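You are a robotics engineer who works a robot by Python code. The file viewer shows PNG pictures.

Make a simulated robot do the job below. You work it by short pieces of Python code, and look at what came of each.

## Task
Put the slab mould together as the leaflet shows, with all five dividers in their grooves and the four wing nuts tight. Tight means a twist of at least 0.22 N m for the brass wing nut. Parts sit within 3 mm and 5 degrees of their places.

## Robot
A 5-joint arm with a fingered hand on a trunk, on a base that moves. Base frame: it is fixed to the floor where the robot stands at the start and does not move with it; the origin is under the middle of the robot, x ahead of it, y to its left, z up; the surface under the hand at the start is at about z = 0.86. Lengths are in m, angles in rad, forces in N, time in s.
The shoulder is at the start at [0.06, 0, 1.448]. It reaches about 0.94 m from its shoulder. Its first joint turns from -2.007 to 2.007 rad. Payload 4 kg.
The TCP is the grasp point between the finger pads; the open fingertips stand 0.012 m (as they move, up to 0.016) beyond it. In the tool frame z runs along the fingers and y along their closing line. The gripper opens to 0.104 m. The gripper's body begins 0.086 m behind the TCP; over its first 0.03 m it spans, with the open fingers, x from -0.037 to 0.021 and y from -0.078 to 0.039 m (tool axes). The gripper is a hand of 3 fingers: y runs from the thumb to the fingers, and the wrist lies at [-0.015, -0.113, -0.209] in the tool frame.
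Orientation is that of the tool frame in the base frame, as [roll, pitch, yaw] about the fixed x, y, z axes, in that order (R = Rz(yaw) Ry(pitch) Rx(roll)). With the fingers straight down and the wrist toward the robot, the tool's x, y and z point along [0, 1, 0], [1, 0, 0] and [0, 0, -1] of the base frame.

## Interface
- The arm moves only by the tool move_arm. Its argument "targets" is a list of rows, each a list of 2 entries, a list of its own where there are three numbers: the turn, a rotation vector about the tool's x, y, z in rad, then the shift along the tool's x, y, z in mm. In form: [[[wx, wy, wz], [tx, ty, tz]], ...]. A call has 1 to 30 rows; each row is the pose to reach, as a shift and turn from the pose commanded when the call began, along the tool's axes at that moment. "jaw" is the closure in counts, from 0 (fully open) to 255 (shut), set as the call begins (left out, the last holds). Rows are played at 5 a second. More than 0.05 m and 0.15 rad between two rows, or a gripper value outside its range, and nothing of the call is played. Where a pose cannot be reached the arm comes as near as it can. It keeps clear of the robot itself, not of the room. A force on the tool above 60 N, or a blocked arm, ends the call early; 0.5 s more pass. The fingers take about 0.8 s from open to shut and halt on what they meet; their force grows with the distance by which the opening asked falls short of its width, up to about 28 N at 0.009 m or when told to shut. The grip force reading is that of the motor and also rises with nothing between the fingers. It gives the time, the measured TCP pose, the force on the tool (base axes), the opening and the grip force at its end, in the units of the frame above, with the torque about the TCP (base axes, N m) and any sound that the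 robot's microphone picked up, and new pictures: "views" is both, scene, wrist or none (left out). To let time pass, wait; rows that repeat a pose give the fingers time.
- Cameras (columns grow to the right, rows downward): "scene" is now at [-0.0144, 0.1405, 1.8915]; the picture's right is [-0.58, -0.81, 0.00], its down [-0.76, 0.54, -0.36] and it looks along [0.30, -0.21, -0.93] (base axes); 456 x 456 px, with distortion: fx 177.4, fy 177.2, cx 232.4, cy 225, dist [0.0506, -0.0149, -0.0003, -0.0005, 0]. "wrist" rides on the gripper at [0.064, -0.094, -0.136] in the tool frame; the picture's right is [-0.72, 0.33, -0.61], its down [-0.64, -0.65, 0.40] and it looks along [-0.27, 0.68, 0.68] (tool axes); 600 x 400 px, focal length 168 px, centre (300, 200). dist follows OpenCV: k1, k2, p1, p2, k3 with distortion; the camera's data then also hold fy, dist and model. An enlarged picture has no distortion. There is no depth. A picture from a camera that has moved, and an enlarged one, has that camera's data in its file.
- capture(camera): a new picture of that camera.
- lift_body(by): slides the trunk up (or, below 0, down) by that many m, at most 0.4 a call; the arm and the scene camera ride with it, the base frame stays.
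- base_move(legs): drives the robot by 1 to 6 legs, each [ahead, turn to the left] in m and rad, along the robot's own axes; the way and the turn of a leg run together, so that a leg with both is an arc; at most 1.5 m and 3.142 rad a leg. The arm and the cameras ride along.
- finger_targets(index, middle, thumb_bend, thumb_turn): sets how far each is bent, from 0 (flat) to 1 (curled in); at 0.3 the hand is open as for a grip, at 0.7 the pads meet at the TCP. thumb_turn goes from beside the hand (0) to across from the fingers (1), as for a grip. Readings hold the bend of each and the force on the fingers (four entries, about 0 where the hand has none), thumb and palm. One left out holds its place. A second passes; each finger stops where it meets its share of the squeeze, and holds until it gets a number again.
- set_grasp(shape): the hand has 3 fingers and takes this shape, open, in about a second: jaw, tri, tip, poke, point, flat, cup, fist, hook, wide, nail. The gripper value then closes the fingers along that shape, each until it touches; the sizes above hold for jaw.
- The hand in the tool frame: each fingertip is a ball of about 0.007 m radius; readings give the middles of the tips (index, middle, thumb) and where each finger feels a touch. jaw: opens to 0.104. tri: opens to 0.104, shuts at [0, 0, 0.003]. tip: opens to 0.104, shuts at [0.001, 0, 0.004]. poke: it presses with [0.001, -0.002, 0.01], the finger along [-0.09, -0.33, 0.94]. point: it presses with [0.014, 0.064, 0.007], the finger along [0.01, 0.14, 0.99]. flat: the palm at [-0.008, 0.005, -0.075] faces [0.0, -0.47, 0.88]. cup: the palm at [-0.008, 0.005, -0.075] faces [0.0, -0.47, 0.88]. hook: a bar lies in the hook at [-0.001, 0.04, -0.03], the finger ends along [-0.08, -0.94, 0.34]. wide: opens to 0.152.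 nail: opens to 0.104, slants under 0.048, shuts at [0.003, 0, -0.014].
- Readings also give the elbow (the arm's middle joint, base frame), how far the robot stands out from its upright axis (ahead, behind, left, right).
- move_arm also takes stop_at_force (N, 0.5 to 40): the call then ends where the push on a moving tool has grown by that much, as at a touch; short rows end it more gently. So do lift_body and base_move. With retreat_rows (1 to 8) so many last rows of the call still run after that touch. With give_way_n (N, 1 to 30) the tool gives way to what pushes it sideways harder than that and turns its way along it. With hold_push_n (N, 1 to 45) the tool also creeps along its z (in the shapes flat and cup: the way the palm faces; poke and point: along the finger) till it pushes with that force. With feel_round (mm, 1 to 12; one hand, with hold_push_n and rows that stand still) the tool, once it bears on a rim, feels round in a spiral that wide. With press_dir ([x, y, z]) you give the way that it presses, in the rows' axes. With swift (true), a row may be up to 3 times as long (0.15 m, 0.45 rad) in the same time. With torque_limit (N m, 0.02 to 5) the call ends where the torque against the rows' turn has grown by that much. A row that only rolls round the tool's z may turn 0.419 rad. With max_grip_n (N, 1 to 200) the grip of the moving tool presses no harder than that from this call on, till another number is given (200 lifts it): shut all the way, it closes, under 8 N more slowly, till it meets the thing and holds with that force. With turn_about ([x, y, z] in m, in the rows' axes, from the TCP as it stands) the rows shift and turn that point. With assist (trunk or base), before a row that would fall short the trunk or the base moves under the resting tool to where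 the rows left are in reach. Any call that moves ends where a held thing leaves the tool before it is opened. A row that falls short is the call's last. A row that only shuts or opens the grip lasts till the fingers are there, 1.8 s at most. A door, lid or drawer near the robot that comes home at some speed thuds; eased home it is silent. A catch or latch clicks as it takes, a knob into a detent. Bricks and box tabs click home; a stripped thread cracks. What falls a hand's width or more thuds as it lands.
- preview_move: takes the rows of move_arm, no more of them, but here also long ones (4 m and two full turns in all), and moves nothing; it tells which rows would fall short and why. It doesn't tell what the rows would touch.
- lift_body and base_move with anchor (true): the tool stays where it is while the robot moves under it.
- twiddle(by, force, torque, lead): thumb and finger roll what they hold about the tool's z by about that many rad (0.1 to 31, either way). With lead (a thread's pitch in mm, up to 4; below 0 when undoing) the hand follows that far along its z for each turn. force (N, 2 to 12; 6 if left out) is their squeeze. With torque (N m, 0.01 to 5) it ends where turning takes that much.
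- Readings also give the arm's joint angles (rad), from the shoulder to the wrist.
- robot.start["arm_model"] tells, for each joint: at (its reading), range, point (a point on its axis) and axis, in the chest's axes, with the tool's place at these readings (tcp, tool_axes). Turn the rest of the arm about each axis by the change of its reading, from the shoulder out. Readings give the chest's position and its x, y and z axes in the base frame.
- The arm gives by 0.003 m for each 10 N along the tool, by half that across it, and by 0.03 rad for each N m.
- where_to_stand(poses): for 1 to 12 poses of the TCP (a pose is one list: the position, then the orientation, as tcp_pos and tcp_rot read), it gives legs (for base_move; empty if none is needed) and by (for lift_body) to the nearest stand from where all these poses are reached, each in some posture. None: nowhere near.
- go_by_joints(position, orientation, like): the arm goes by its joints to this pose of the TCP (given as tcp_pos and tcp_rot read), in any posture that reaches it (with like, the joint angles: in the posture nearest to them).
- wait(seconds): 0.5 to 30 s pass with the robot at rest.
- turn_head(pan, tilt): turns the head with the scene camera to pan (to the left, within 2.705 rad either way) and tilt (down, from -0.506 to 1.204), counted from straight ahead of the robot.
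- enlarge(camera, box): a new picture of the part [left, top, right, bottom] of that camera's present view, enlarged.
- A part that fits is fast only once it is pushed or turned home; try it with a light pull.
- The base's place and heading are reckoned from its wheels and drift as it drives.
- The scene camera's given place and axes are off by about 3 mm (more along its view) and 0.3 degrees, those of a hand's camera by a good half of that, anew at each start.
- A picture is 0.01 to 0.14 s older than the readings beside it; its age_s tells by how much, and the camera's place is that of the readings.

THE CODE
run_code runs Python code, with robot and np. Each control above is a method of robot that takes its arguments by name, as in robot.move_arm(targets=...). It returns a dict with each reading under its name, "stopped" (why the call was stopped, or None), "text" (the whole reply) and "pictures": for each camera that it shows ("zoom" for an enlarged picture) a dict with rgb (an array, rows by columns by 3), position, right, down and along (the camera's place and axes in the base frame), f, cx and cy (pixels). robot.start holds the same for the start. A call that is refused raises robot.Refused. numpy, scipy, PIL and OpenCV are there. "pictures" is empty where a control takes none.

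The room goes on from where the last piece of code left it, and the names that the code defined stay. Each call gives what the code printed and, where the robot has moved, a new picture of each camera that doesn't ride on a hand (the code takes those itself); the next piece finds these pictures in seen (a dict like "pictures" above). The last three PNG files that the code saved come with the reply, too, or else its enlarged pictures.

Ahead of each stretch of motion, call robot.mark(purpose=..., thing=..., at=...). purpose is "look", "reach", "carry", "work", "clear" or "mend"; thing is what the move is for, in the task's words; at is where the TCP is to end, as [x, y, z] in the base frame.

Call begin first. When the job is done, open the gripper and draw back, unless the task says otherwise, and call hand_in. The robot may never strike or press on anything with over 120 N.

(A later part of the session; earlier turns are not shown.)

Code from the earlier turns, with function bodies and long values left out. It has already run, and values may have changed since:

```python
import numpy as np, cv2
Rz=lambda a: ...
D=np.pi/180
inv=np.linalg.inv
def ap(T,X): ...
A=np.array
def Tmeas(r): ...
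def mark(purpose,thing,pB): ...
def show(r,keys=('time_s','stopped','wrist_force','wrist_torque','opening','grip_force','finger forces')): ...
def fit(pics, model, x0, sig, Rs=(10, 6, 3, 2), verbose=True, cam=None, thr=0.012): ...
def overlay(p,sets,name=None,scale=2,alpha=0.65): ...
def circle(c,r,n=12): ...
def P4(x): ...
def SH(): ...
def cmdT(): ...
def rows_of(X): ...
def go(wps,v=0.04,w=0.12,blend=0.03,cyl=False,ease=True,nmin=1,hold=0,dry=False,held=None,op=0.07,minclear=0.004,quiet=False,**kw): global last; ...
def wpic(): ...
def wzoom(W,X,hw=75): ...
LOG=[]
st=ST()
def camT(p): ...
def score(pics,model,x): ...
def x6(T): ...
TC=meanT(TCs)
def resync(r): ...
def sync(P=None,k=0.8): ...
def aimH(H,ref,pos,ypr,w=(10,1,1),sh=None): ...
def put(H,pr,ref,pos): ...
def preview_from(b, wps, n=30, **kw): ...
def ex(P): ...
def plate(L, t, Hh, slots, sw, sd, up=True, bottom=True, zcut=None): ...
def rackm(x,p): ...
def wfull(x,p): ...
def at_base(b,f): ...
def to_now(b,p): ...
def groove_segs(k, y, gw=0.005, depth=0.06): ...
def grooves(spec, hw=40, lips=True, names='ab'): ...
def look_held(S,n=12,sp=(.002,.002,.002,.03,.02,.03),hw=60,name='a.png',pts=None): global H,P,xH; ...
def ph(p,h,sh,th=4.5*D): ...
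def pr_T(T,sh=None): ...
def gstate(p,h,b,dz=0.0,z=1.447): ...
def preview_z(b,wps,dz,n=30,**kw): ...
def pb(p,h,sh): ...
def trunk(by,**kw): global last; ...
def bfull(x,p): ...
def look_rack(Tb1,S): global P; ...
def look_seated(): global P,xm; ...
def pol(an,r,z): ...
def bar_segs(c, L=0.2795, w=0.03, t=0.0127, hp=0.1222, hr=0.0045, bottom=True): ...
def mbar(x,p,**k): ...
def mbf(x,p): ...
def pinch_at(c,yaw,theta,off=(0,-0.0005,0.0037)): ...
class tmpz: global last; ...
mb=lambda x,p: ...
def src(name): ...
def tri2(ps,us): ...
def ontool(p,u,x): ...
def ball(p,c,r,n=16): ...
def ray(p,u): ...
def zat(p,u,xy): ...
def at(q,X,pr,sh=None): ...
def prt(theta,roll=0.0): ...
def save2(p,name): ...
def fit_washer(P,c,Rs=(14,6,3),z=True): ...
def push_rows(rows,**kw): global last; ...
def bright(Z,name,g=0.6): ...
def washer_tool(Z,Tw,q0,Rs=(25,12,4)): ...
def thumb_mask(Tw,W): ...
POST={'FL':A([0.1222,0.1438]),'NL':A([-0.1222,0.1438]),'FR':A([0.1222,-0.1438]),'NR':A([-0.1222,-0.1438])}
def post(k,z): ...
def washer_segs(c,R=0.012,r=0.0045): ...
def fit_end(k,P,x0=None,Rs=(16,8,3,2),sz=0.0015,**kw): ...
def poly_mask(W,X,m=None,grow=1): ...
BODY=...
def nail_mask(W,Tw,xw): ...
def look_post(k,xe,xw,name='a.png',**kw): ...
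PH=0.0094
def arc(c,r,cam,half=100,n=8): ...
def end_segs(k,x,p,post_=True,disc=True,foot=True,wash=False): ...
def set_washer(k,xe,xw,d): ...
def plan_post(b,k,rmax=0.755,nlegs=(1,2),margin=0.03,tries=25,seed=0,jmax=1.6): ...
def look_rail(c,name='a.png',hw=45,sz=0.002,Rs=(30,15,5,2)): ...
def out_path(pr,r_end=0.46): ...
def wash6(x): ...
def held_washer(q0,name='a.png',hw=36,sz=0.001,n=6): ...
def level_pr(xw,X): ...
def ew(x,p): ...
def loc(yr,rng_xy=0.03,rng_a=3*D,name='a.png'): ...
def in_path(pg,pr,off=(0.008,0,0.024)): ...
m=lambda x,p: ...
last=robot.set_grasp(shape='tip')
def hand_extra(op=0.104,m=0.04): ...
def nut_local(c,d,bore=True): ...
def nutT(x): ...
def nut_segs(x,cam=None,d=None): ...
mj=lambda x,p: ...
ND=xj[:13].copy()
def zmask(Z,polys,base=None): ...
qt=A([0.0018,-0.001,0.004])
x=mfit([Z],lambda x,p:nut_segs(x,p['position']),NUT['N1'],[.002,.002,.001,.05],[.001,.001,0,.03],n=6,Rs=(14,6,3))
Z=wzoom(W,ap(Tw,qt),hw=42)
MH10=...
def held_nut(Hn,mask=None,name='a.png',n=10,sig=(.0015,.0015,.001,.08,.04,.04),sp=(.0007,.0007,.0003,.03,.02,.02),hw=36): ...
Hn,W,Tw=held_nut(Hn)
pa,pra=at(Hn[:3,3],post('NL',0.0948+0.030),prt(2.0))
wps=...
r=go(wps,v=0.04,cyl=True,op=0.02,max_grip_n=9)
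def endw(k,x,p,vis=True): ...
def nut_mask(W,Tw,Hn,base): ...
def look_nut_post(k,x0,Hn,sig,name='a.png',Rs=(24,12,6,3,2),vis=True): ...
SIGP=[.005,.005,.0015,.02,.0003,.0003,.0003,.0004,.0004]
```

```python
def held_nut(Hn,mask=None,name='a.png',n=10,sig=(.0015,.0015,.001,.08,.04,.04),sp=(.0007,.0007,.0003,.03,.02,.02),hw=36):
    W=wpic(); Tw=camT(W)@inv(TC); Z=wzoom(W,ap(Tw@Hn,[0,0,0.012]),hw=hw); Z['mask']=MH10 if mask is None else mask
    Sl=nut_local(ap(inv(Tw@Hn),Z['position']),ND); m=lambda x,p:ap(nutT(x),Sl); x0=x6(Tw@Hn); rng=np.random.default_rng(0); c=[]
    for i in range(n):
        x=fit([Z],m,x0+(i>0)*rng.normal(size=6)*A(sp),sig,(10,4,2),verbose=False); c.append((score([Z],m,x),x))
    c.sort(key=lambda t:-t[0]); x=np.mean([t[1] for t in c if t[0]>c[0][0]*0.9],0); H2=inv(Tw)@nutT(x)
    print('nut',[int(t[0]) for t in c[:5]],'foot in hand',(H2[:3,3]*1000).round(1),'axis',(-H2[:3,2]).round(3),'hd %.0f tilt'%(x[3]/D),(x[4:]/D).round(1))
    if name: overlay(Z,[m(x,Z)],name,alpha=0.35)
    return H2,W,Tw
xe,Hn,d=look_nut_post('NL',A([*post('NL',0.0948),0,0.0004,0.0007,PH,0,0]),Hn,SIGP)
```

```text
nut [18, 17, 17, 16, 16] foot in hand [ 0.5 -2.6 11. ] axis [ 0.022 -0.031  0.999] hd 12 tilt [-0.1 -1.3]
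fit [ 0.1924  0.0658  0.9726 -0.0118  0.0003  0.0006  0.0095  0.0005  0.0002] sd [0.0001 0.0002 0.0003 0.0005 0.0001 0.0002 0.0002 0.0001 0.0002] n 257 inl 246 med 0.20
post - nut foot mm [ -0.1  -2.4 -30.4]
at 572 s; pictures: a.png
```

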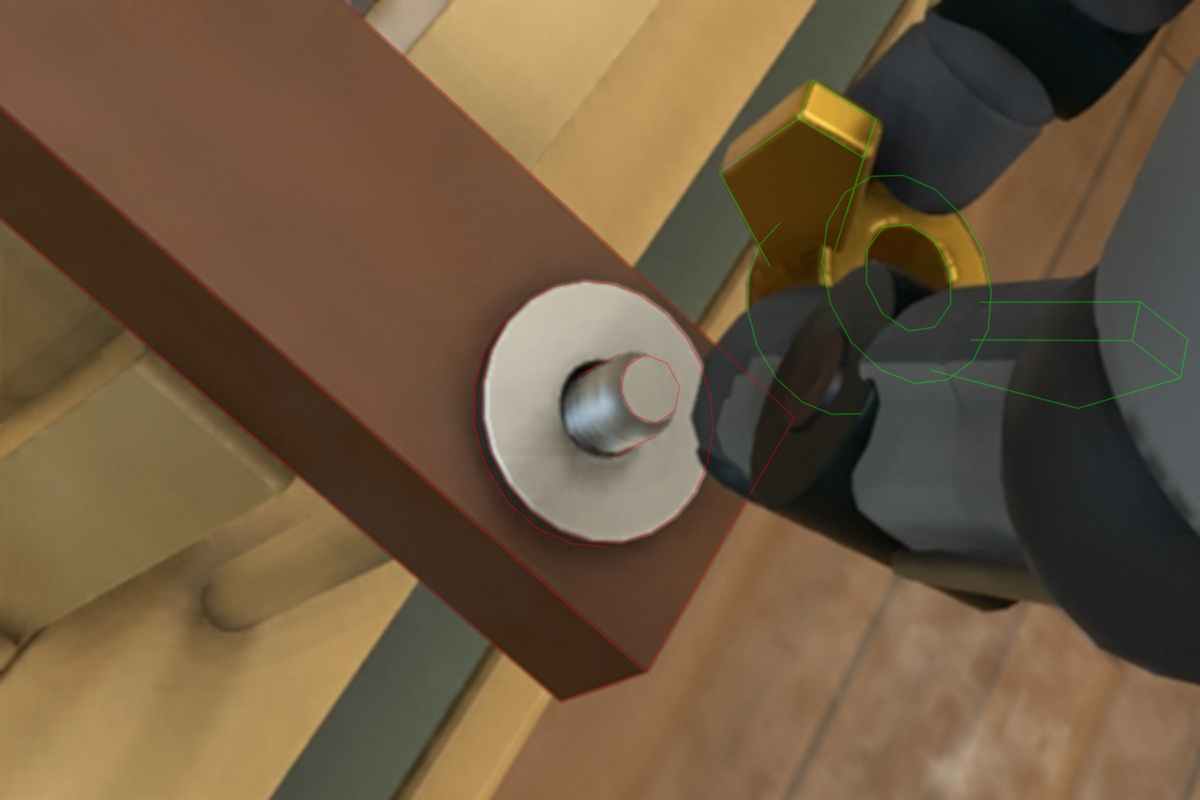

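```python
r=go([(st.p+[d[0],d[1],-0.015],None),(st.p+[d[0],d[1],d[2]+0.003],None)],v=0.008,op=0.02,blend=0.004)
SIGQ=[.004,.004,.0008,.01,1e-5,1e-5,1e-5,1e-5,1e-5]
xe2,Hn,d=look_nut_post('NL',xe,Hn,SIGQ,Rs=(12,6,3,2),vis=False)
```

```text
rows 6 Lmax 0.586 qmin [ 0.89  1.02  1.37  0.02 -0.  ] qmax [0.89 1.08 1.4  0.04 0.  ] {}
tcp [0.1935 0.0637 0.9868] rpy [  0.11  -1.81 -84.95] base [0.0656 0.786 ] -33.79 chest z 1.3105 {'time_s': 573.8, 'stopped': None, 'wrist_force': [-0.8, -0.3, -0.3], 'wrist_torque': [0.01, -0.01, 0.03], 'opening': 0.0104, 'grip_force': 3.9, 'finger forces': [4.0, 0.1, 0.0, 0.0, 4.1, 0.0]}
   touch : [[-0.0013, 0.0082, 0.0036], None, [-0.0007, -0.0076, 0.0029]]
   joints allow a turn about the tool's z of : [0.0, 0.0]
  meas-cmd mm [0.1 1.3 0.2] deg [ 0.2  -0.1  -0.11] q [0.892 1.075 1.367 0.023 0.002]
nut [17, 16, 16, 15, 14] foot in hand [ 0.4 -2.7 10.8] axis [-0.    -0.025  1.   ] hd 10 tilt [-0.4  0. ]
fit [ 0.1917  0.0656  0.9735 -0.0135  0.0003  0.0006  0.0095  0.0005  0.0002] sd [0.0001 0.0001 0.0002 0.0005 0.     0.     0.     0.     0.    ] n 190 inl 188 med 0.17
post - nut foot mm [ 0.2 -0.1 -3.4]
at 574 s; pictures: scene, a.png
```

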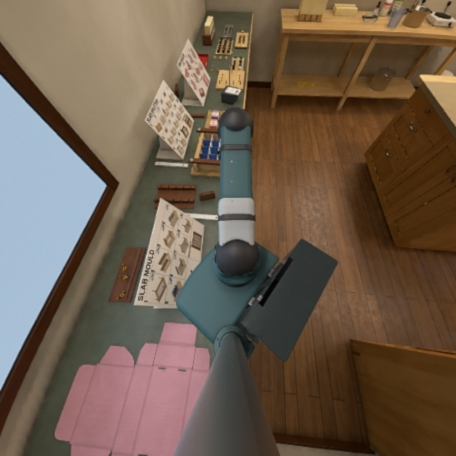

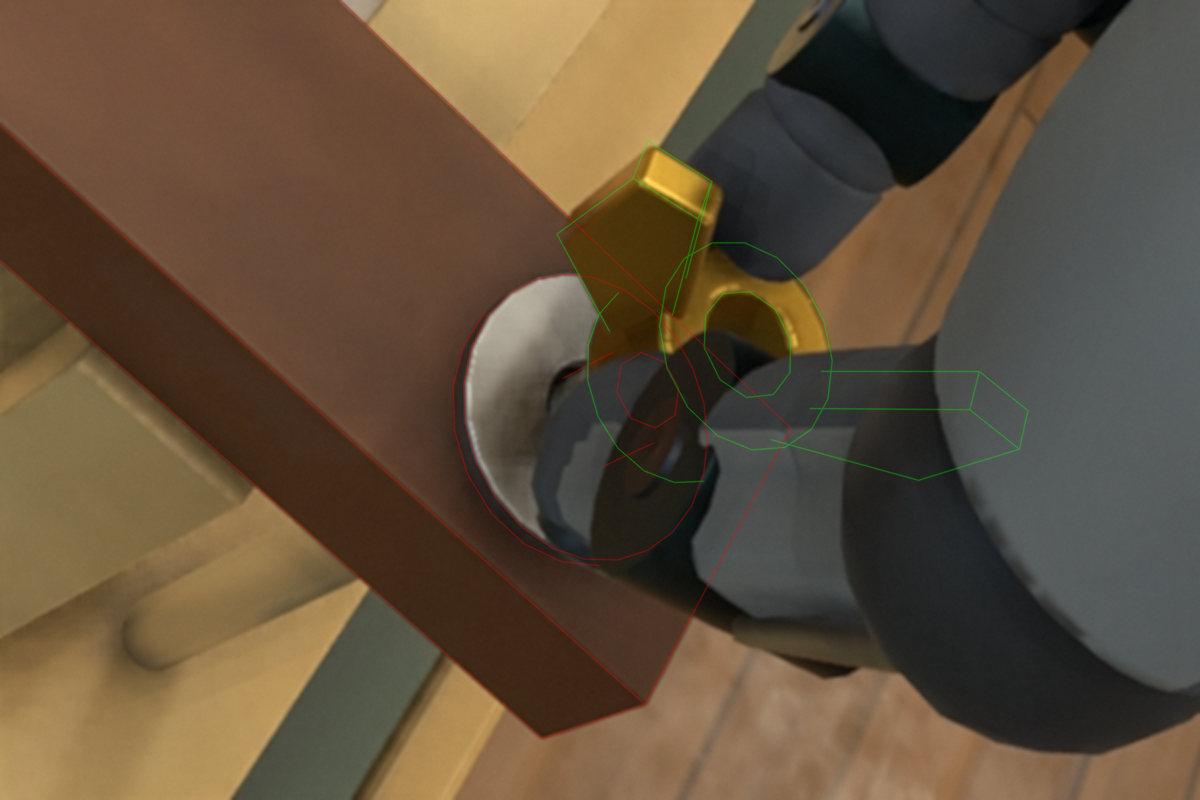

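```python
mark('work','wing nut',st.p+[0,0,-0.006])
z0=Tmeas(last)[2,3]
r=go([(st.p+[d[0],d[1],-0.001],None),(st.p+[d[0],d[1],-0.009],None)],v=0.0012,op=0.02,stop_at_force=2.2,ease=False,blend=0.0003)
print('went down',z0-Tmeas(last)[2,3])
xe2,Hn,d=look_nut_post('NL',xe2,Hn,SIGQ,Rs=(12,6,3,2),vis=False)
```

```text
rows 8 Lmax 0.588 qmin [ 0.89  1.08  1.36  0.01 -0.  ] qmax [0.89 1.1  1.36 0.02 0.  ] {}
tcp [0.1928 0.065  0.983 ] rpy [  0.11  -1.81 -84.83] base [0.0658 0.7859] -33.79 chest z 1.3105 {'time_s': 575.3, 'stopped': "stopped in row 5: the force on the tool changed by as much as was asked; the commanded pose now lies on the row's line, as far along as the tool got", 'wrist_force': [0.7, -0.6, -1.8], 'wrist_torque': [-0.02, 0.0, -0.02], 'opening': 0.0107, 'grip_force': 3.7, 'finger forces': [4.2, 0.0, 0.0, 0.0, 4.5, 0.1]}
   touch : [[-0.0008, 0.0071, 0.0043], None, [-0.0008, -0.0078, 0.0027]]
   joints allow a turn about the tool's z of : [0.0, 0.0]
   stopped in row 5 : the force on the tool changed by as much as was asked; the commanded pose now lies on the row's line, as far along as the tool got
  meas-cmd mm [0. 0. 0.] deg [ 0.01 -0.11  0.04] q [0.89  1.079 1.368 0.017 0.002]
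went down 0.0038000000000000256
nut [19, 18, 18, 18, 17] foot in hand [ 0.5 -3.5 10.7] axis [ 0.    -0.05   0.999] hd 12 tilt [ 1.2 -0.1]
fit [ 0.1938  0.0658  0.9723 -0.0102  0.0003  0.0006  0.0095  0.0005  0.0002] sd [0.0001 0.0002 0.0003 0.0006 0.     0.     0.     0.     0.    ] n 173 inl 171 med 0.17
post - nut foot mm [-0.6 -1.4  0.3]
at 575 s; pictures: scene, a.png
```

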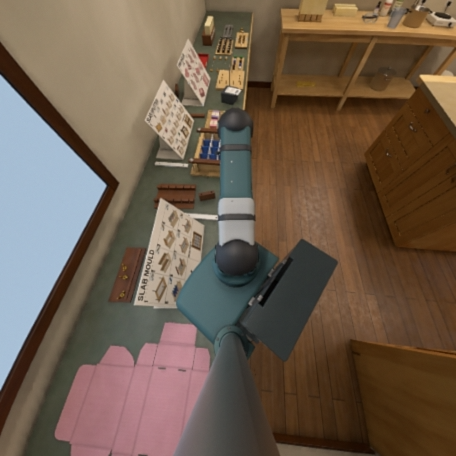

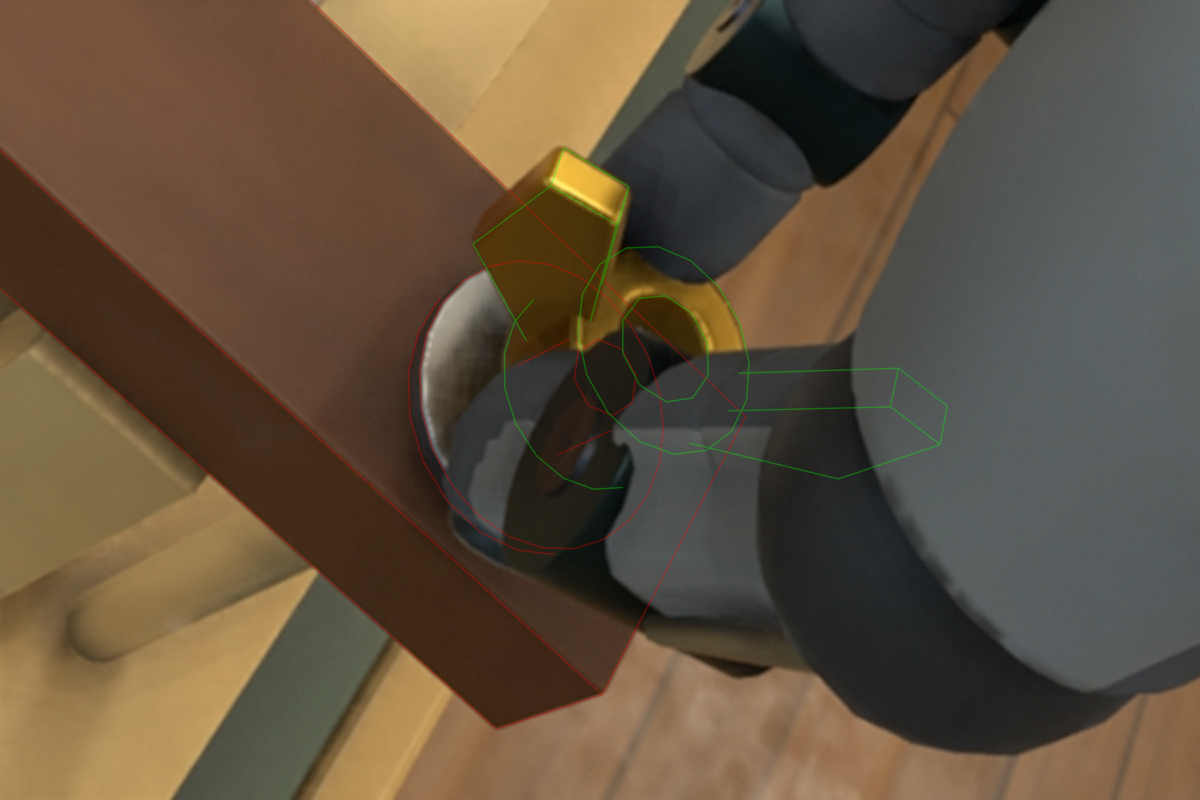

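```python
print(LOG[-1][:420])
z0=Tmeas(last)[2,3]
r=push_rows([[[0,0,0],[0,0,0.0]]]*6,hold_push_n=2.5)
print('went down',z0-Tmeas(last)[2,3])
xe2,Hn,d=look_nut_post('NL',xe2,Hn,SIGQ,Rs=(12,6,3,2),vis=False)
```

```text
time_s: 575.3
tcp_pos: [0.0563, 0.0466, 0.983]
tcp_rot: [3.11, -0.002, -0.673]
wrist_force: [0.7, -0.6, -1.8]
wrist_torque: [-0.02, 0.0, -0.02]
opening: 0.0107
grip_force: 3.7
shape: tip
bend: [0.66, 0.98, 0.65, 1.0]
finger forces: [4.2, 0.0, 0.0, 0.0, 4.5, 0.1]
fingertips: [[0.001, 0.0115, 0.0039], [-0.0071, -0.0037, -0.055], [0.0005, -0.0147, 0.0035]]
touch: [[-0.0008, 0.0071, 0.0043], -, [-0.0008, -0.0078, 0.0027]
tcp [0.1941 0.0648 0.9822] rpy [  0.11  -1.92 -84.83] base [0.0658 0.7864] -33.79 chest z 1.3105 {'time_s': 576.6, 'stopped': None, 'wrist_force': [0.9, -1.1, 2.2], 'wrist_torque': [0.01, 0.01, 0.03], 'opening': 0.0089, 'grip_force': 9.2, 'finger forces': [8.6, 0.0, 0.0, 0.1, 8.8, 0.1]}
   mean force : [1.21, -0.42, 1.54]
   touch : [[-0.001, 0.0077, 0.0044], None, [-0.0012, -0.0084, 0.0029]]
   joints allow a turn about the tool's z of : [0.0, 0.0]
went down 0.0008000000000000229
nut [20, 19, 14, 13, 13] foot in hand [-0.1 -3.  10.4] axis [-0.002 -0.045  0.999] hd 12 tilt [ 0.7 -0. ]
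fit [ 0.1929  0.0643  0.9733 -0.0111  0.0003  0.0006  0.0095  0.0005  0.0002] sd [0.0001 0.0001 0.0002 0.0006 0.     0.     0.     0.     0.    ] n 174 inl 170 med 0.17
post - nut foot mm [-0.5 -1.1  0.6]
at 577 s; pictures: scene, a.png
```

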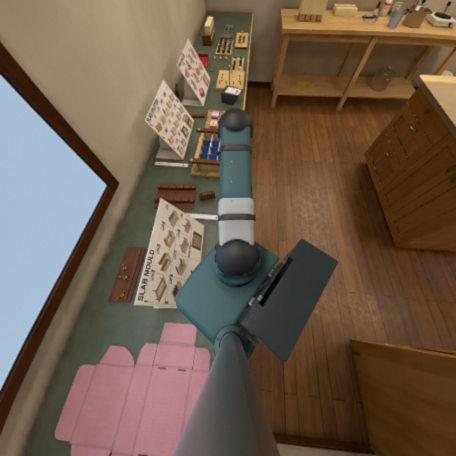

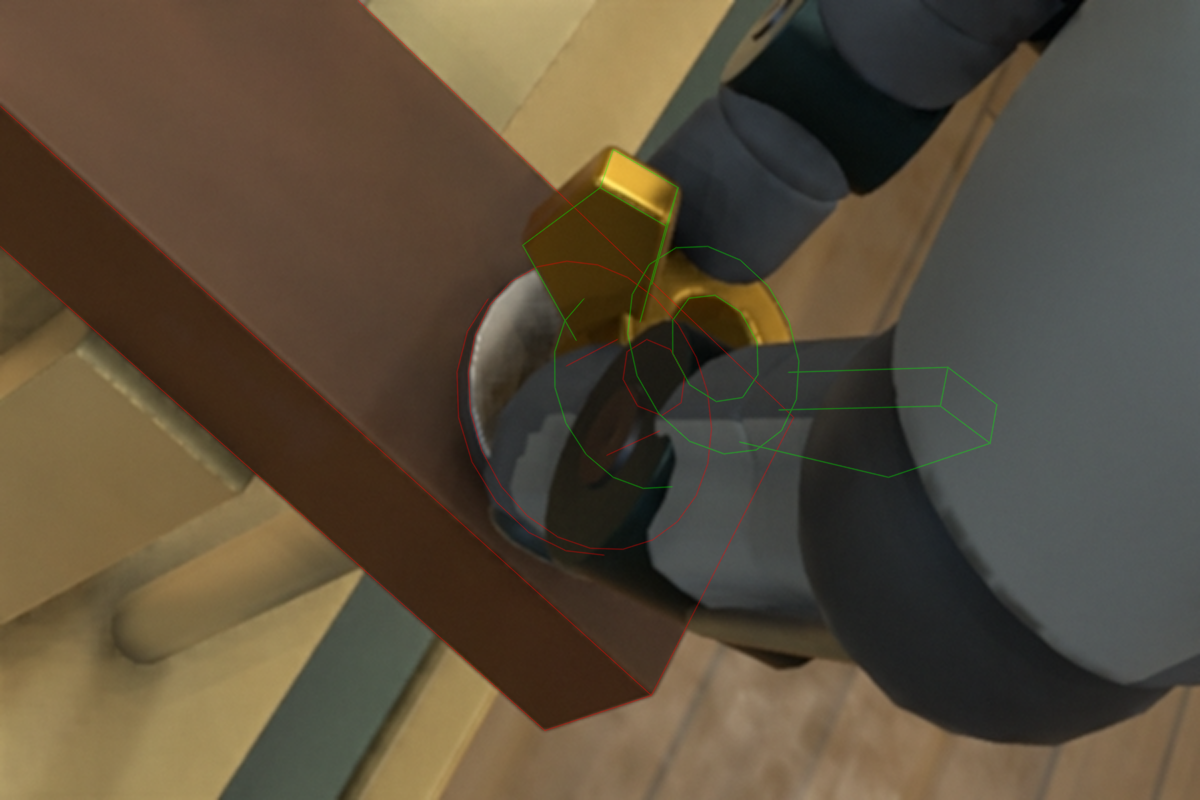

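```python
r=robot.twiddle(by=0.9,force=6,lead=1.25); last=r; LOG.append(r['text']); resync(r); print(r['text'])
W=wpic(); Tw=camT(W)@inv(TC); Z=wzoom(W,xe2[:3]+[0,0,0.006],hw=42); save2(Z,'a.png')
```

```text
time_s: 583.5
tcp_pos: [0.0551, 0.044, 0.9822]
tcp_rot: [3.11, -0.002, -0.673]
wrist_force: [-0.2, -0.3, -0.1]
wrist_torque: [0.01, 0.01, 0.01]
opening: 0.017
grip_force: 0.1
shape: tip
bend: [0.64, 0.95, 0.66, 1.0]
finger forces: [0.0, 0.1, 0.0, 0.0, 0.2, 0.0]
fingertips: [[0.0058, 0.0152, 0.0035], [-0.0085, -0.0033, -0.05], [-0.0046, -0.0177, 0.0025]]
joint angles: [0.89, 1.086, 0.0, 1.361, 0.0, 0.016, 0.002]
elbow: [0.279, 0.3474, 1.4348]
trunk travel left (down, up): [-0.823, 0.167]
robot x, y, heading: [0.4643, 0.6568, -1.351]
stands out: [0.547, 0.286, 0.326, 0.574]
chest position: [0.4629, 0.6554, 1.3105]
chest axes: [[0.2164, -0.9763, -0.0001], [0.9763, 0.2164, 0.0001], [0.0, -0.0001, 1.0]]
head pan, tilt: [-0.899, 1.1]
fingers rolled: 0.873
strokes: 3
at 584 s; pictures: scene, a.png
```

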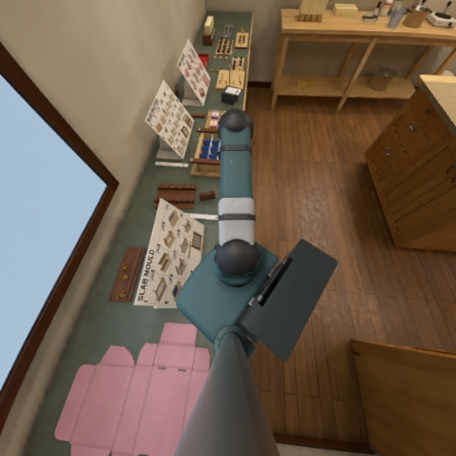

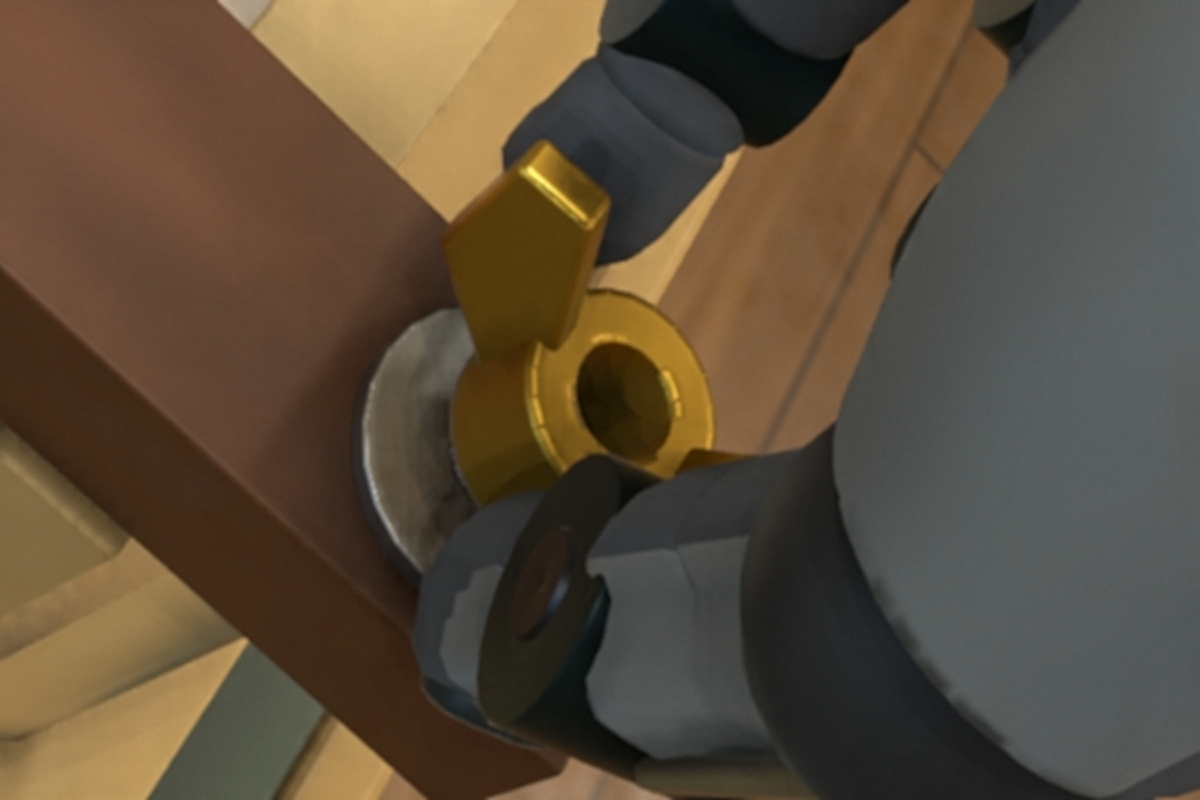

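```python
Mx=zmask(Z,[[(408,650),(420,570),(480,505),(545,490),(590,450),(620,452),(670,478),(700,466),(810,440),(830,420),(900,240),(1080,0),(1200,0),(1200,800),(640,800),(420,700)],[(612,195),(555,138),(500,160),(520,110),(600,45),(610,0),(910,0),(750,155),(660,250),(604,268)]],BODY)
def fit_nut_on(k,xe,hd0,dz0,mask,name='a.png',n=8,hw=42,sh_=0.15,vis=False):
    W=wpic(); Tw=camT(W)@inv(TC); s=np.sign(POST[k][0]); Z=wzoom(W,xe[:3]+[0,0,0.004],hw=hw); Zq=wzoom(W,xe[:3]+[-s*0.06,0,-0.015],hw=75)
    T0=P4([xe[0],xe[1],xe[2]+dz0,hd0]); Zq['mask']=Z['mask']=nut_mask(W,Tw,inv(Tw)@T0,mask)
    xe=fit([Z,Zq],lambda x,p:endw(k,x,p,False),xe,SIGQ,(14,6,3,2),verbose=False); Z['mask']=mask; Z.pop('g',None)
    rng=np.random.default_rng(0); c=[]
    for i in range(n):
        h=hd0+(i>0)*rng.normal()*sh_; Sl=nut_local(ap(inv(P4([*xe[:3],h])),Z['position']),ND)
        m=lambda x,p,Sl=Sl:ap(nutT(np.r_[xe[0]+x[4],xe[1]+x[5],xe[2]+x[0],x[1],x[2],x[3]]),Sl)
        x=fit([Z],m,[dz0,h,0,0,0,0],[.003,.2,.03,.03,.0003,.0003],(14,6,3,2),verbose=False); c.append((score([Z],m,x),x,m))
    c.sort(key=lambda t:-t[0]); s_,x,m=c[0]
    print('scores',[int(t[0]) for t in c[:4]],'foot below tip %.1f mm'%(-x[0]*1000),'heading %.1f'%(x[1]/D),'tilt',(x[2:4]/D).round(1),'off',(x[4:]*1000).round(1),'post',xe[:3].round(4))
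    if name: overlay(Z,[m(x,Z),endw(k,xe,Z,False)],name,alpha=0.35)
    return xe,x,Tw
xe2,xn,Tw=fit_nut_on('NL',xe2,0*D,-0.002,Mx)
```

```text
scores [22, 22, 22, 22] foot below tip 2.1 mm heading -2.8 tilt [-0.4  0.3] off [ 0.2 -0.1] post [0.1929 0.065  0.9734]
at 584 s; pictures: a.png
```

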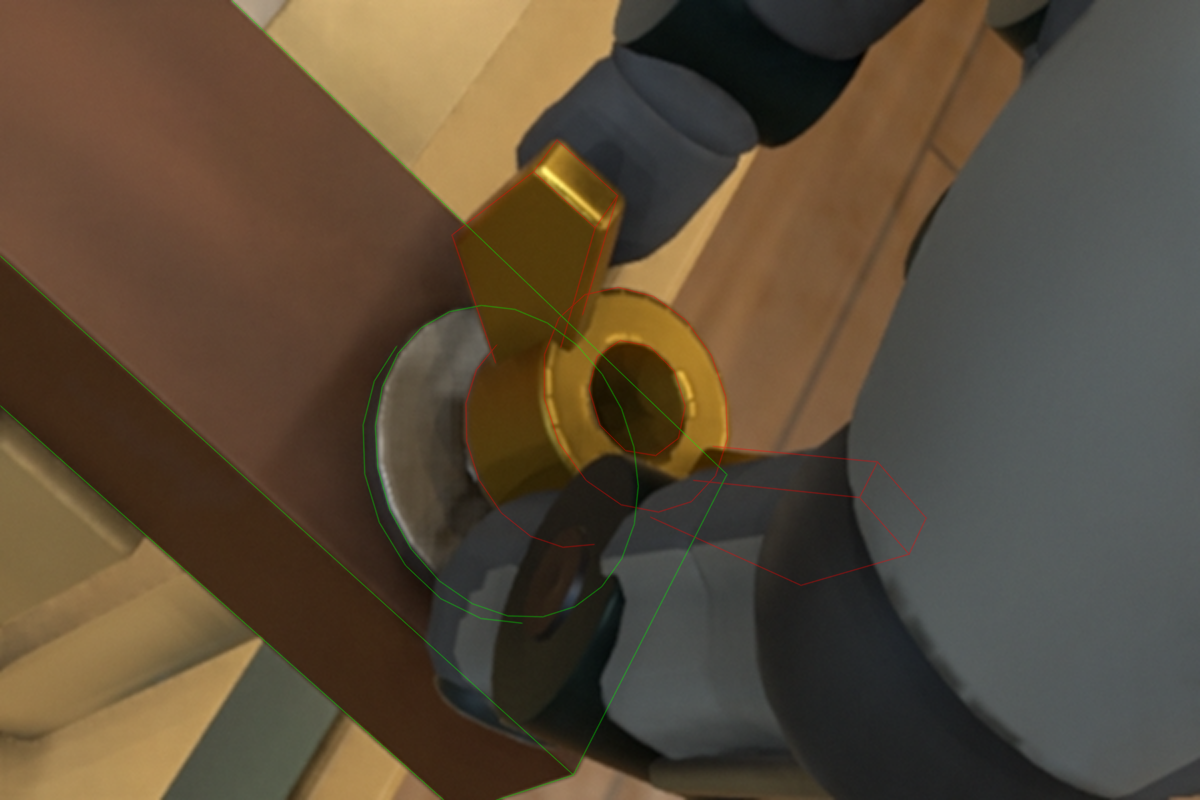

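```python
st.p=Tw[:3,3].copy(); PC=xe2[:3].copy()
def cpt(a,rho,z): return PC+[rho*np.cos(a*D),rho*np.sin(a*D),z]
qc=A([0.001,0.0375,0.004]); prc=prt(2.0)
p,pr=at(qc,cpt(-90,0.021,0.0125),prc)
r=go([(p,pr)],v=0.008,op=0.063,jaw=100,nmin=4)
print(last['fingertips'])
qc=A(last['fingertips'][0])+[0.001,-0.0015,0]
W=wpic(); Tw=camT(W)@inv(TC); Z=wzoom(W,PC+[0,0,0.006],hw=45)
overlay(Z,[ball(Z,ap(Tw,qc),0.0072),nut_segs(A([PC[0],PC[1],PC[2]+xn[0],xn[1]]),Z['position'])],'a.png',alpha=0.4); print((ap(Tw,qc)-PC)*1000)
```

```text
rows 5 Lmax 0.585 qmin [ 0.89  1.03  1.37 -0.03 -0.  ] qmax [0.9  1.08 1.46 0.01 0.  ] {}
tcp [0.1883 0.0834 0.9876] rpy [ -0.23  -2.44 -84.93] base [0.0656 0.786 ] -33.79 chest z 1.3105 {'time_s': 584.9, 'stopped': None, 'wrist_force': [0.4, 0.1, -0.1], 'wrist_torque': [0.01, 0.0, 0.01], 'opening': 0.0614, 'grip_force': 0.0, 'finger forces': [0.1, 0.0, 0.0, 0.1, 0.0, 0.1]}
   joints allow a turn about the tool's z of : [0.0, 0.0]
  meas-cmd mm [-0.4  2.1 -1. ] deg [-0.46  0.19  0.14] q [ 0.895  1.028  1.47  -0.044 -0.002]
[[-0.0004, 0.038, 0.0039], [-0.0085, -0.0034, -0.0474], [-0.0002, -0.04, 0.0024]]
[ -1.7477 -21.1067  13.0648]
at 585 s; pictures: scene, a.png
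```

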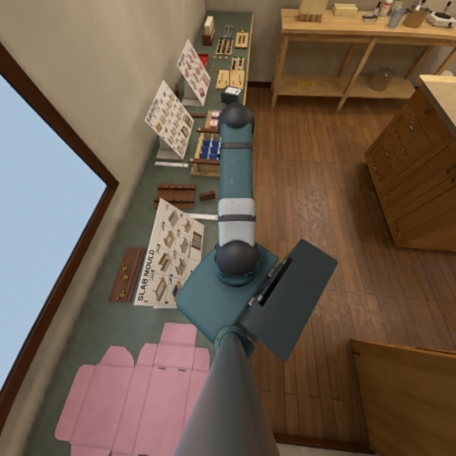

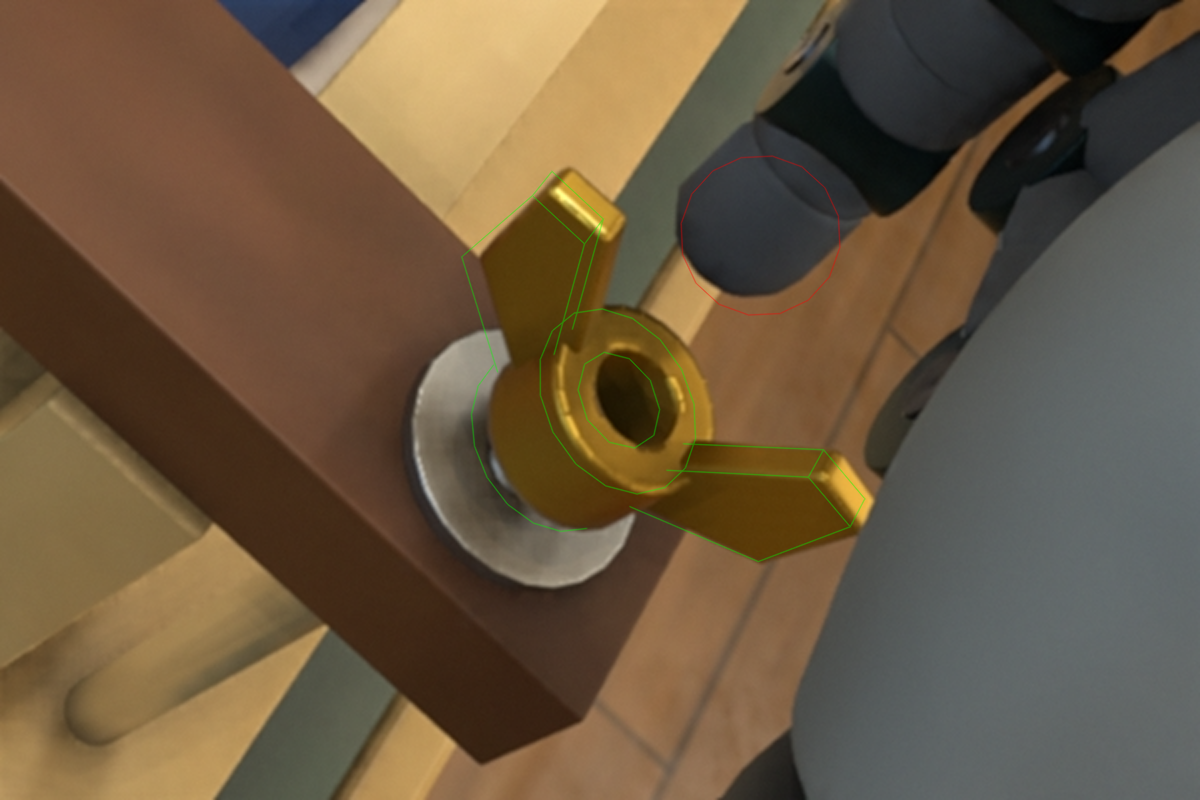

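```python
MO6=BODY.copy()
def tipmask(W,Tw):
    f=A(last['fingertips']); m=BODY.copy(); q=f[0]+[0.0017,-0.0005,0]
    m=poly_mask(W,np.vstack([ball(W,ap(Tw,q),0.0078)[:,0],ball(W,ap(Tw,q+[0,0.012,-0.04]),0.011)[:,0]]),m,grow=0)
    q=f[2]+[0.002,0,0]
    return poly_mask(W,np.vstack([ball(W,ap(Tw,q),0.0095)[:,0],ball(W,ap(Tw,q+[0,-0.016,-0.02]),0.0135)[:,0]]),m,grow=0)
def see_nut(k,xe,hd0,dz0,**kw):
    W=wpic(); Tw=camT(W)@inv(TC); return fit_nut_on(k,xe,hd0,dz0,tipmask(W,Tw),**kw)
xe2,xn,Tw=see_nut('NL',xe2,xn[1],xn[0],name=None)
st.p=Tw[:3,3].copy(); PC=xe2[:3].copy(); qc=A(last['fingertips'][0])+[0.0017,-0.0005,0]
def bearing():
    v=ap(cmdT(),qc)-PC; return np.arctan2(v[1],v[0])/D,np.hypot(*v[:2]),v[2]
print(bearing())
def crank(a0,a1,z0,z1,rho=0.0175,step=15,hold=0,**kw):
    global last
    n=int(np.ceil(abs(a1-a0)/step)); X=[np.r_[at(qc,cpt(a,rho,z),st.pr)] for a,z in zip(np.linspace(a0,a1,n+1)[1:],np.linspace(z0,z1,n+1)[1:])]
    X=A(X+[X[-1]]*hold)
    for i in range(0,len(X),30):
        Y=X[i:i+30]; r=robot.move_arm(targets=rows_of(Y),**kw); last=r; LOG.append(r['text'])
        if r['stopped']: resync(r); break
        st.p=Y[-1,:3].copy(); st.pr=Y[-1,3:].copy()
    show(r); return r
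r=crank(-95,-330,0.0125,0.012,step=13,stop_at_force=4)
print(bearing())
xe2,xn,Tw=see_nut('NL',xe2,(bearing()[0]-33)*D,-0.0027)
```

```text
scores [32, 31, 30, 29] foot below tip 2.0 mm heading -3.2 tilt [-1.3 -0.6] off [0.2 0. ] post [0.192  0.0643 0.9746]
(np.float64(-90.60562917085124), np.float64(0.021384939686979788), np.float64(0.011646232668698908))
tcp [0.2033 0.1135 0.9889] rpy [  0.11  -2.04 -83.86] base [0.065  0.7864] -33.78 chest z 1.3103 {'time_s': 589.2, 'stopped': None, 'wrist_force': [0.7, 1.5, -0.7], 'wrist_torque': [-0.02, 0.02, -0.07], 'opening': 0.061, 'grip_force': 0.1, 'finger forces': [2.0, 0.0, 0.0, 0.0, 0.1, 0.1]}
   touch : [[0.0014, 0.0477, -0.0001], None, None]
   joints allow a turn about the tool's z of : [0.0, 0.0]
(np.float64(29.999999999796042), np.float64(0.01750000000015635), np.float64(0.0119999999999999))
scores [15, 15, 15, 15] foot below tip 2.9 mm heading -3.2 tilt [-0.2 -0.2] off [-0.1  0.1] post [0.1928 0.0647 0.9734]
at 589 s; pictures: scene, a.png
```

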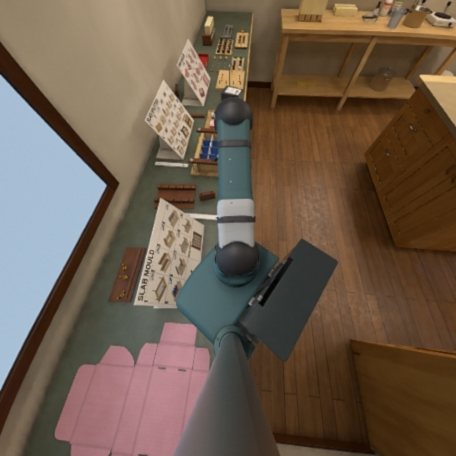

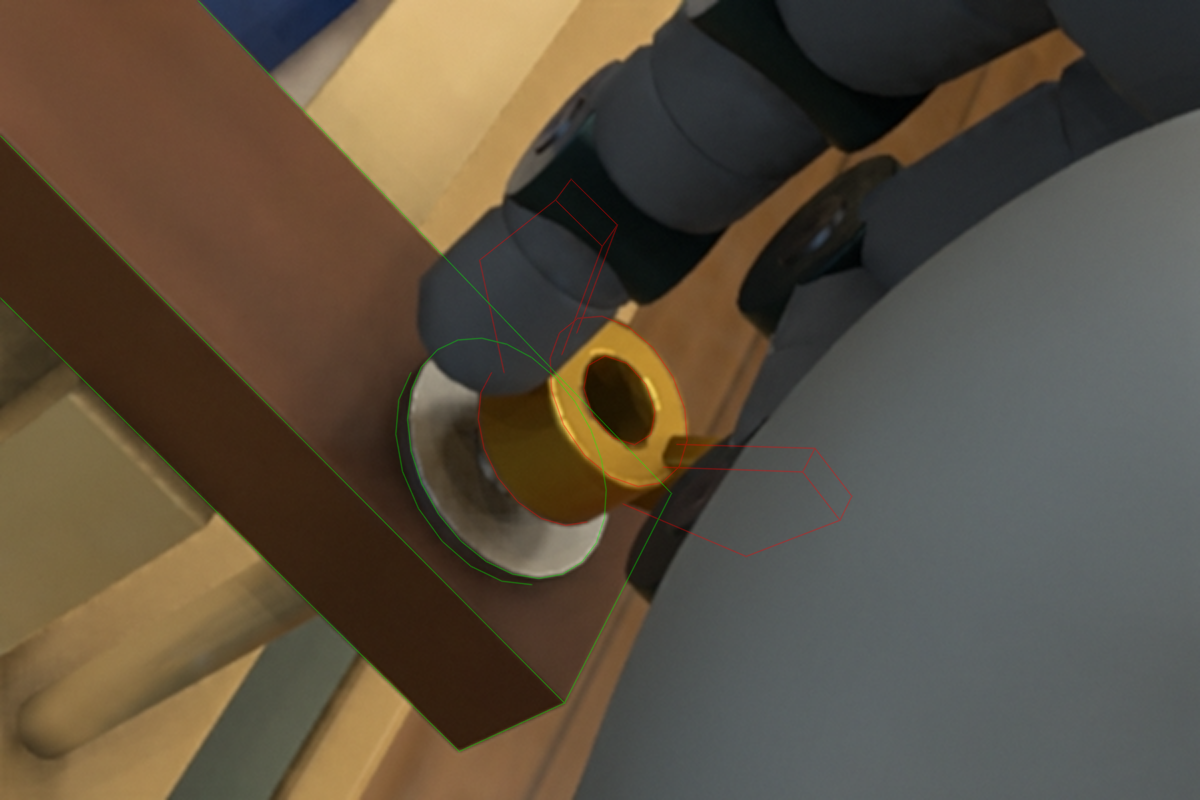

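```python
st.p=Tw[:3,3].copy(); PC=xe2[:3].copy(); a,_,z=bearing(); print(bearing())
r=crank(a,-810,0.0115,0.0086,rho=0.018,step=21)
xe2,xn,Tw=see_nut('NL',xe2,(bearing()[0]-31)*D,-0.006)
```

```text
(np.float64(33.76277363431993), np.float64(0.017313973217732537), np.float64(0.012783217731198615))
tcp [0.1904 0.085  0.9825] rpy [ -0.06  -2.15 -84.83] base [0.0653 0.786 ] -33.79 chest z 1.3103 {'time_s': 598.8, 'stopped': None, 'wrist_force': [0.3, -0.1, 0.2], 'wrist_torque': [-0.02, -0.02, 0.02], 'opening': 0.0658, 'grip_force': 0.0, 'finger forces': [0.5, 0.1, 0.1, 0.0, 0.0, 0.0]}
   touch : [[-0.0036, 0.0378, 0.0034], None, None]
   joints allow a turn about the tool's z of : [0.0, 0.0]
scores [25, 22, 21, 21] foot below tip 5.6 mm heading -105.6 tilt [-2.6 -0.4] off [-0.1 -0. ] post [0.1907 0.0645 0.9731]
at 599 s; pictures: scene, a.png
```

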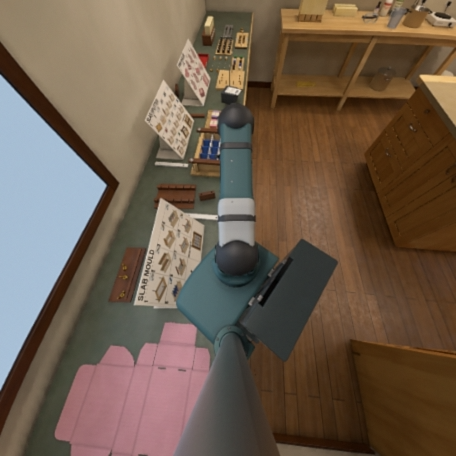

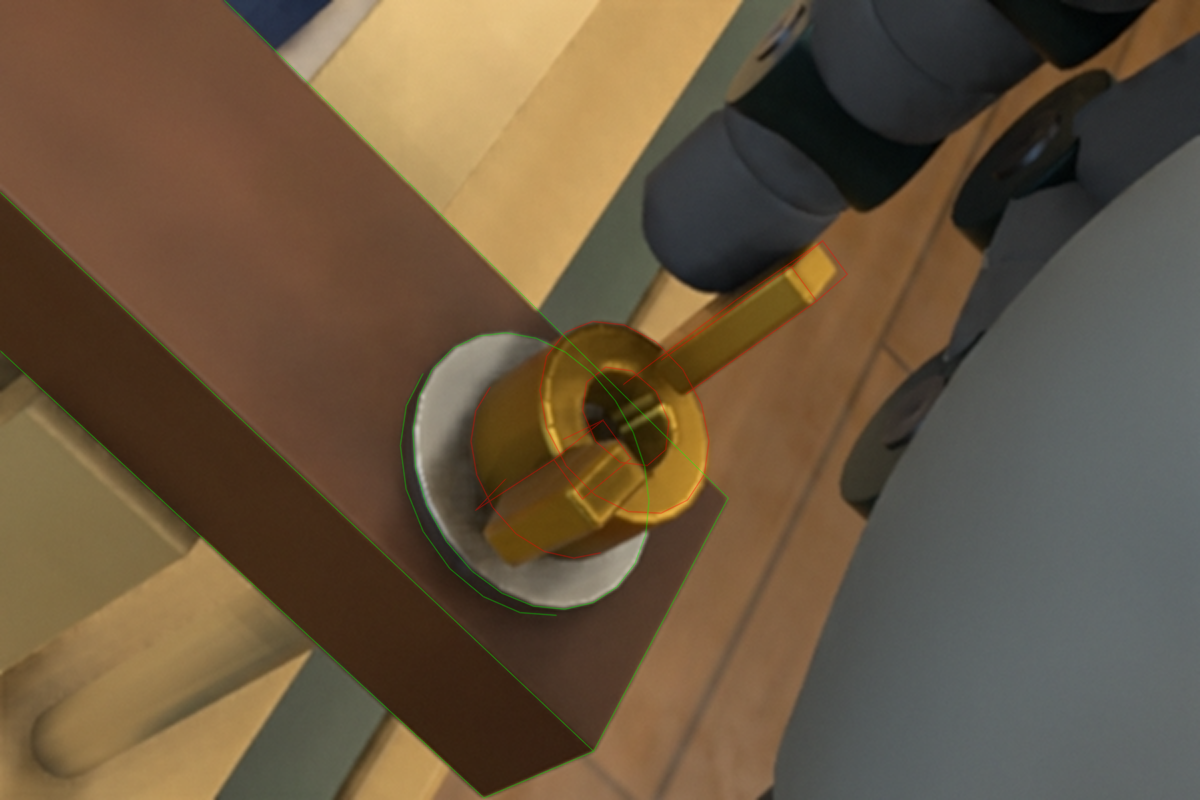

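```python
st.p=Tw[:3,3].copy(); PC=xe2[:3].copy(); qc=A(last['fingertips'][0])+[0.0017,-0.0005,0]; a,_,z=bearing(); print(bearing(),last['fingertips'])
r=crank(a,a-780,0.0086,0.0062,rho=0.017,step=26,stop_at_force=5)
print(bearing(),last['fingertips'])
xe2,xn,Tw=see_nut('NL',xe2,(bearing()[0]-28)*D,-0.0075,n=12,sh_=0.25)
```

```text
(np.float64(-84.54874501934859), np.float64(0.021698280650502274), np.float64(0.00858801743727755)) [[-0.0005, 0.041, 0.0039], [-0.0085, -0.0034, -0.0474], [-0.0002, -0.04, 0.0024]]
tcp [0.1788 0.0921 0.9829] rpy [ -0.06  -2.38 -85.63] base [0.0664 0.7855] -33.81 chest z 1.3098 {'time_s': 604.4, 'stopped': "stopped in row 17: the force on the tool changed by as much as was asked; the commanded pose now lies on the row's line, as far along as the tool got", 'wrist_force': [0.4, -3.5, -1.1], 'wrist_torque': [0.0, -0.01, 0.08], 'opening': 0.0635, 'grip_force': 0.2, 'finger forces': [3.4, 0.1, 0.0, 0.0, 0.0, 0.1]}
   touch : [[-0.0014, 0.0352, 0.0028], None, None]
   joints allow a turn about the tool's z of : [0.0, 0.0]
   stopped in row 17 : the force on the tool changed by as much as was asked; the commanded pose now lies on the row's line, as far along as the tool got
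(np.float64(-121.09451172934027), np.float64(0.014923577706347233), np.float64(0.007561311200459775)) [[-0.0014, 0.0402, 0.0041], [-0.0085, -0.0034, -0.0474], [-0.0002, -0.04, 0.0024]]
scores [26, 26, 26, 26] foot below tip 7.5 mm heading -158.9 tilt [ 0.  -0.2] off [ 0. -0.] post [0.1931 0.0652 0.9727]
at 604 s; pictures: scene, a.png
```

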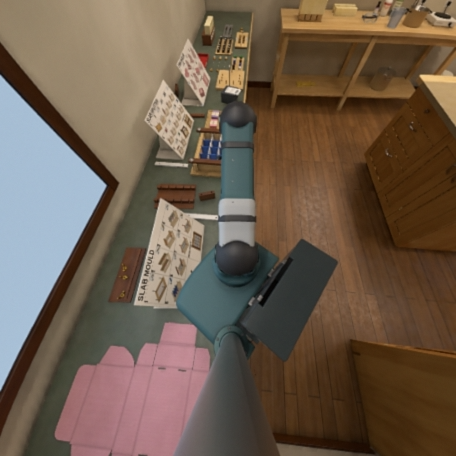

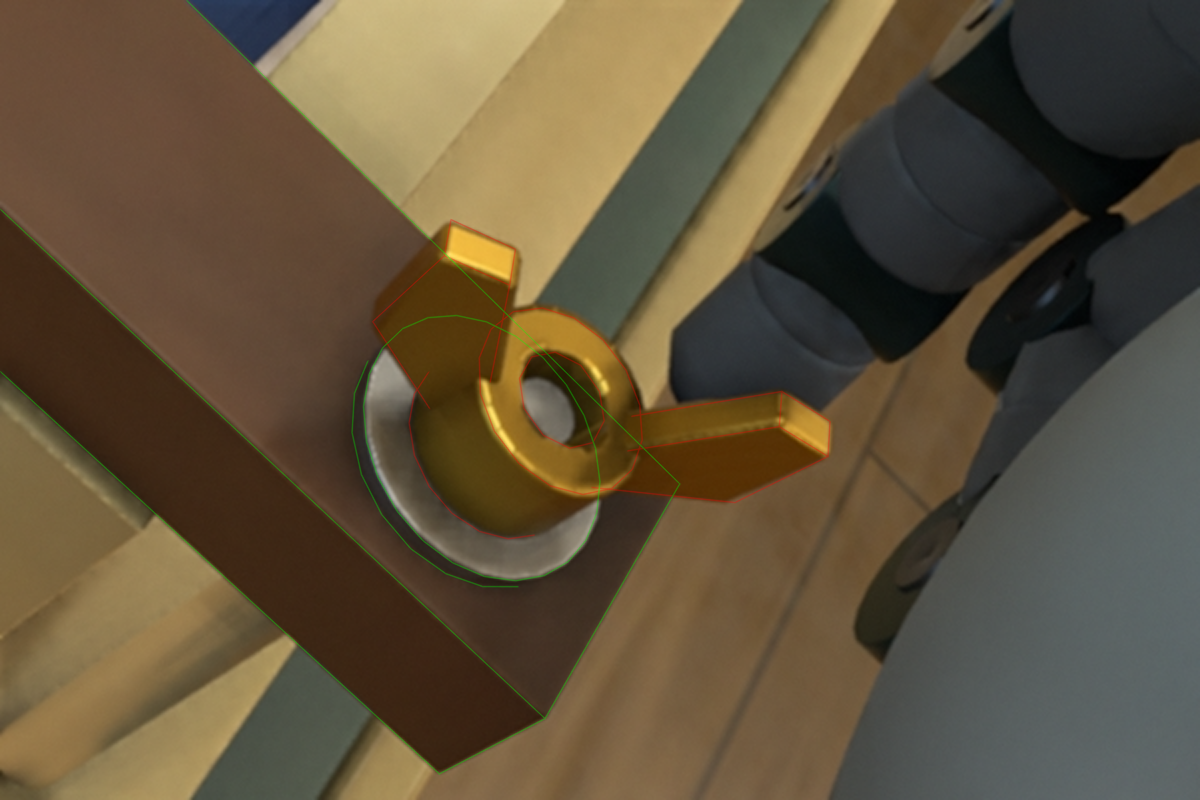

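```python
W=wpic(); Z=wzoom(W,post('FL',0.085)+(xe2[:3]-post('NL',0.0948)),hw=45)
xf=A([*(xe2[:3]+Rz(xe2[3])@A([0.2444,0,0])),xe2[3],0.0004,0,PH,0,0])
overlay(Z,[endw('FL',xf,Z)],'a.png',alpha=0.4); save2(W,'b.png')
```

```text
at 604 s; pictures: a.png, b.png
```

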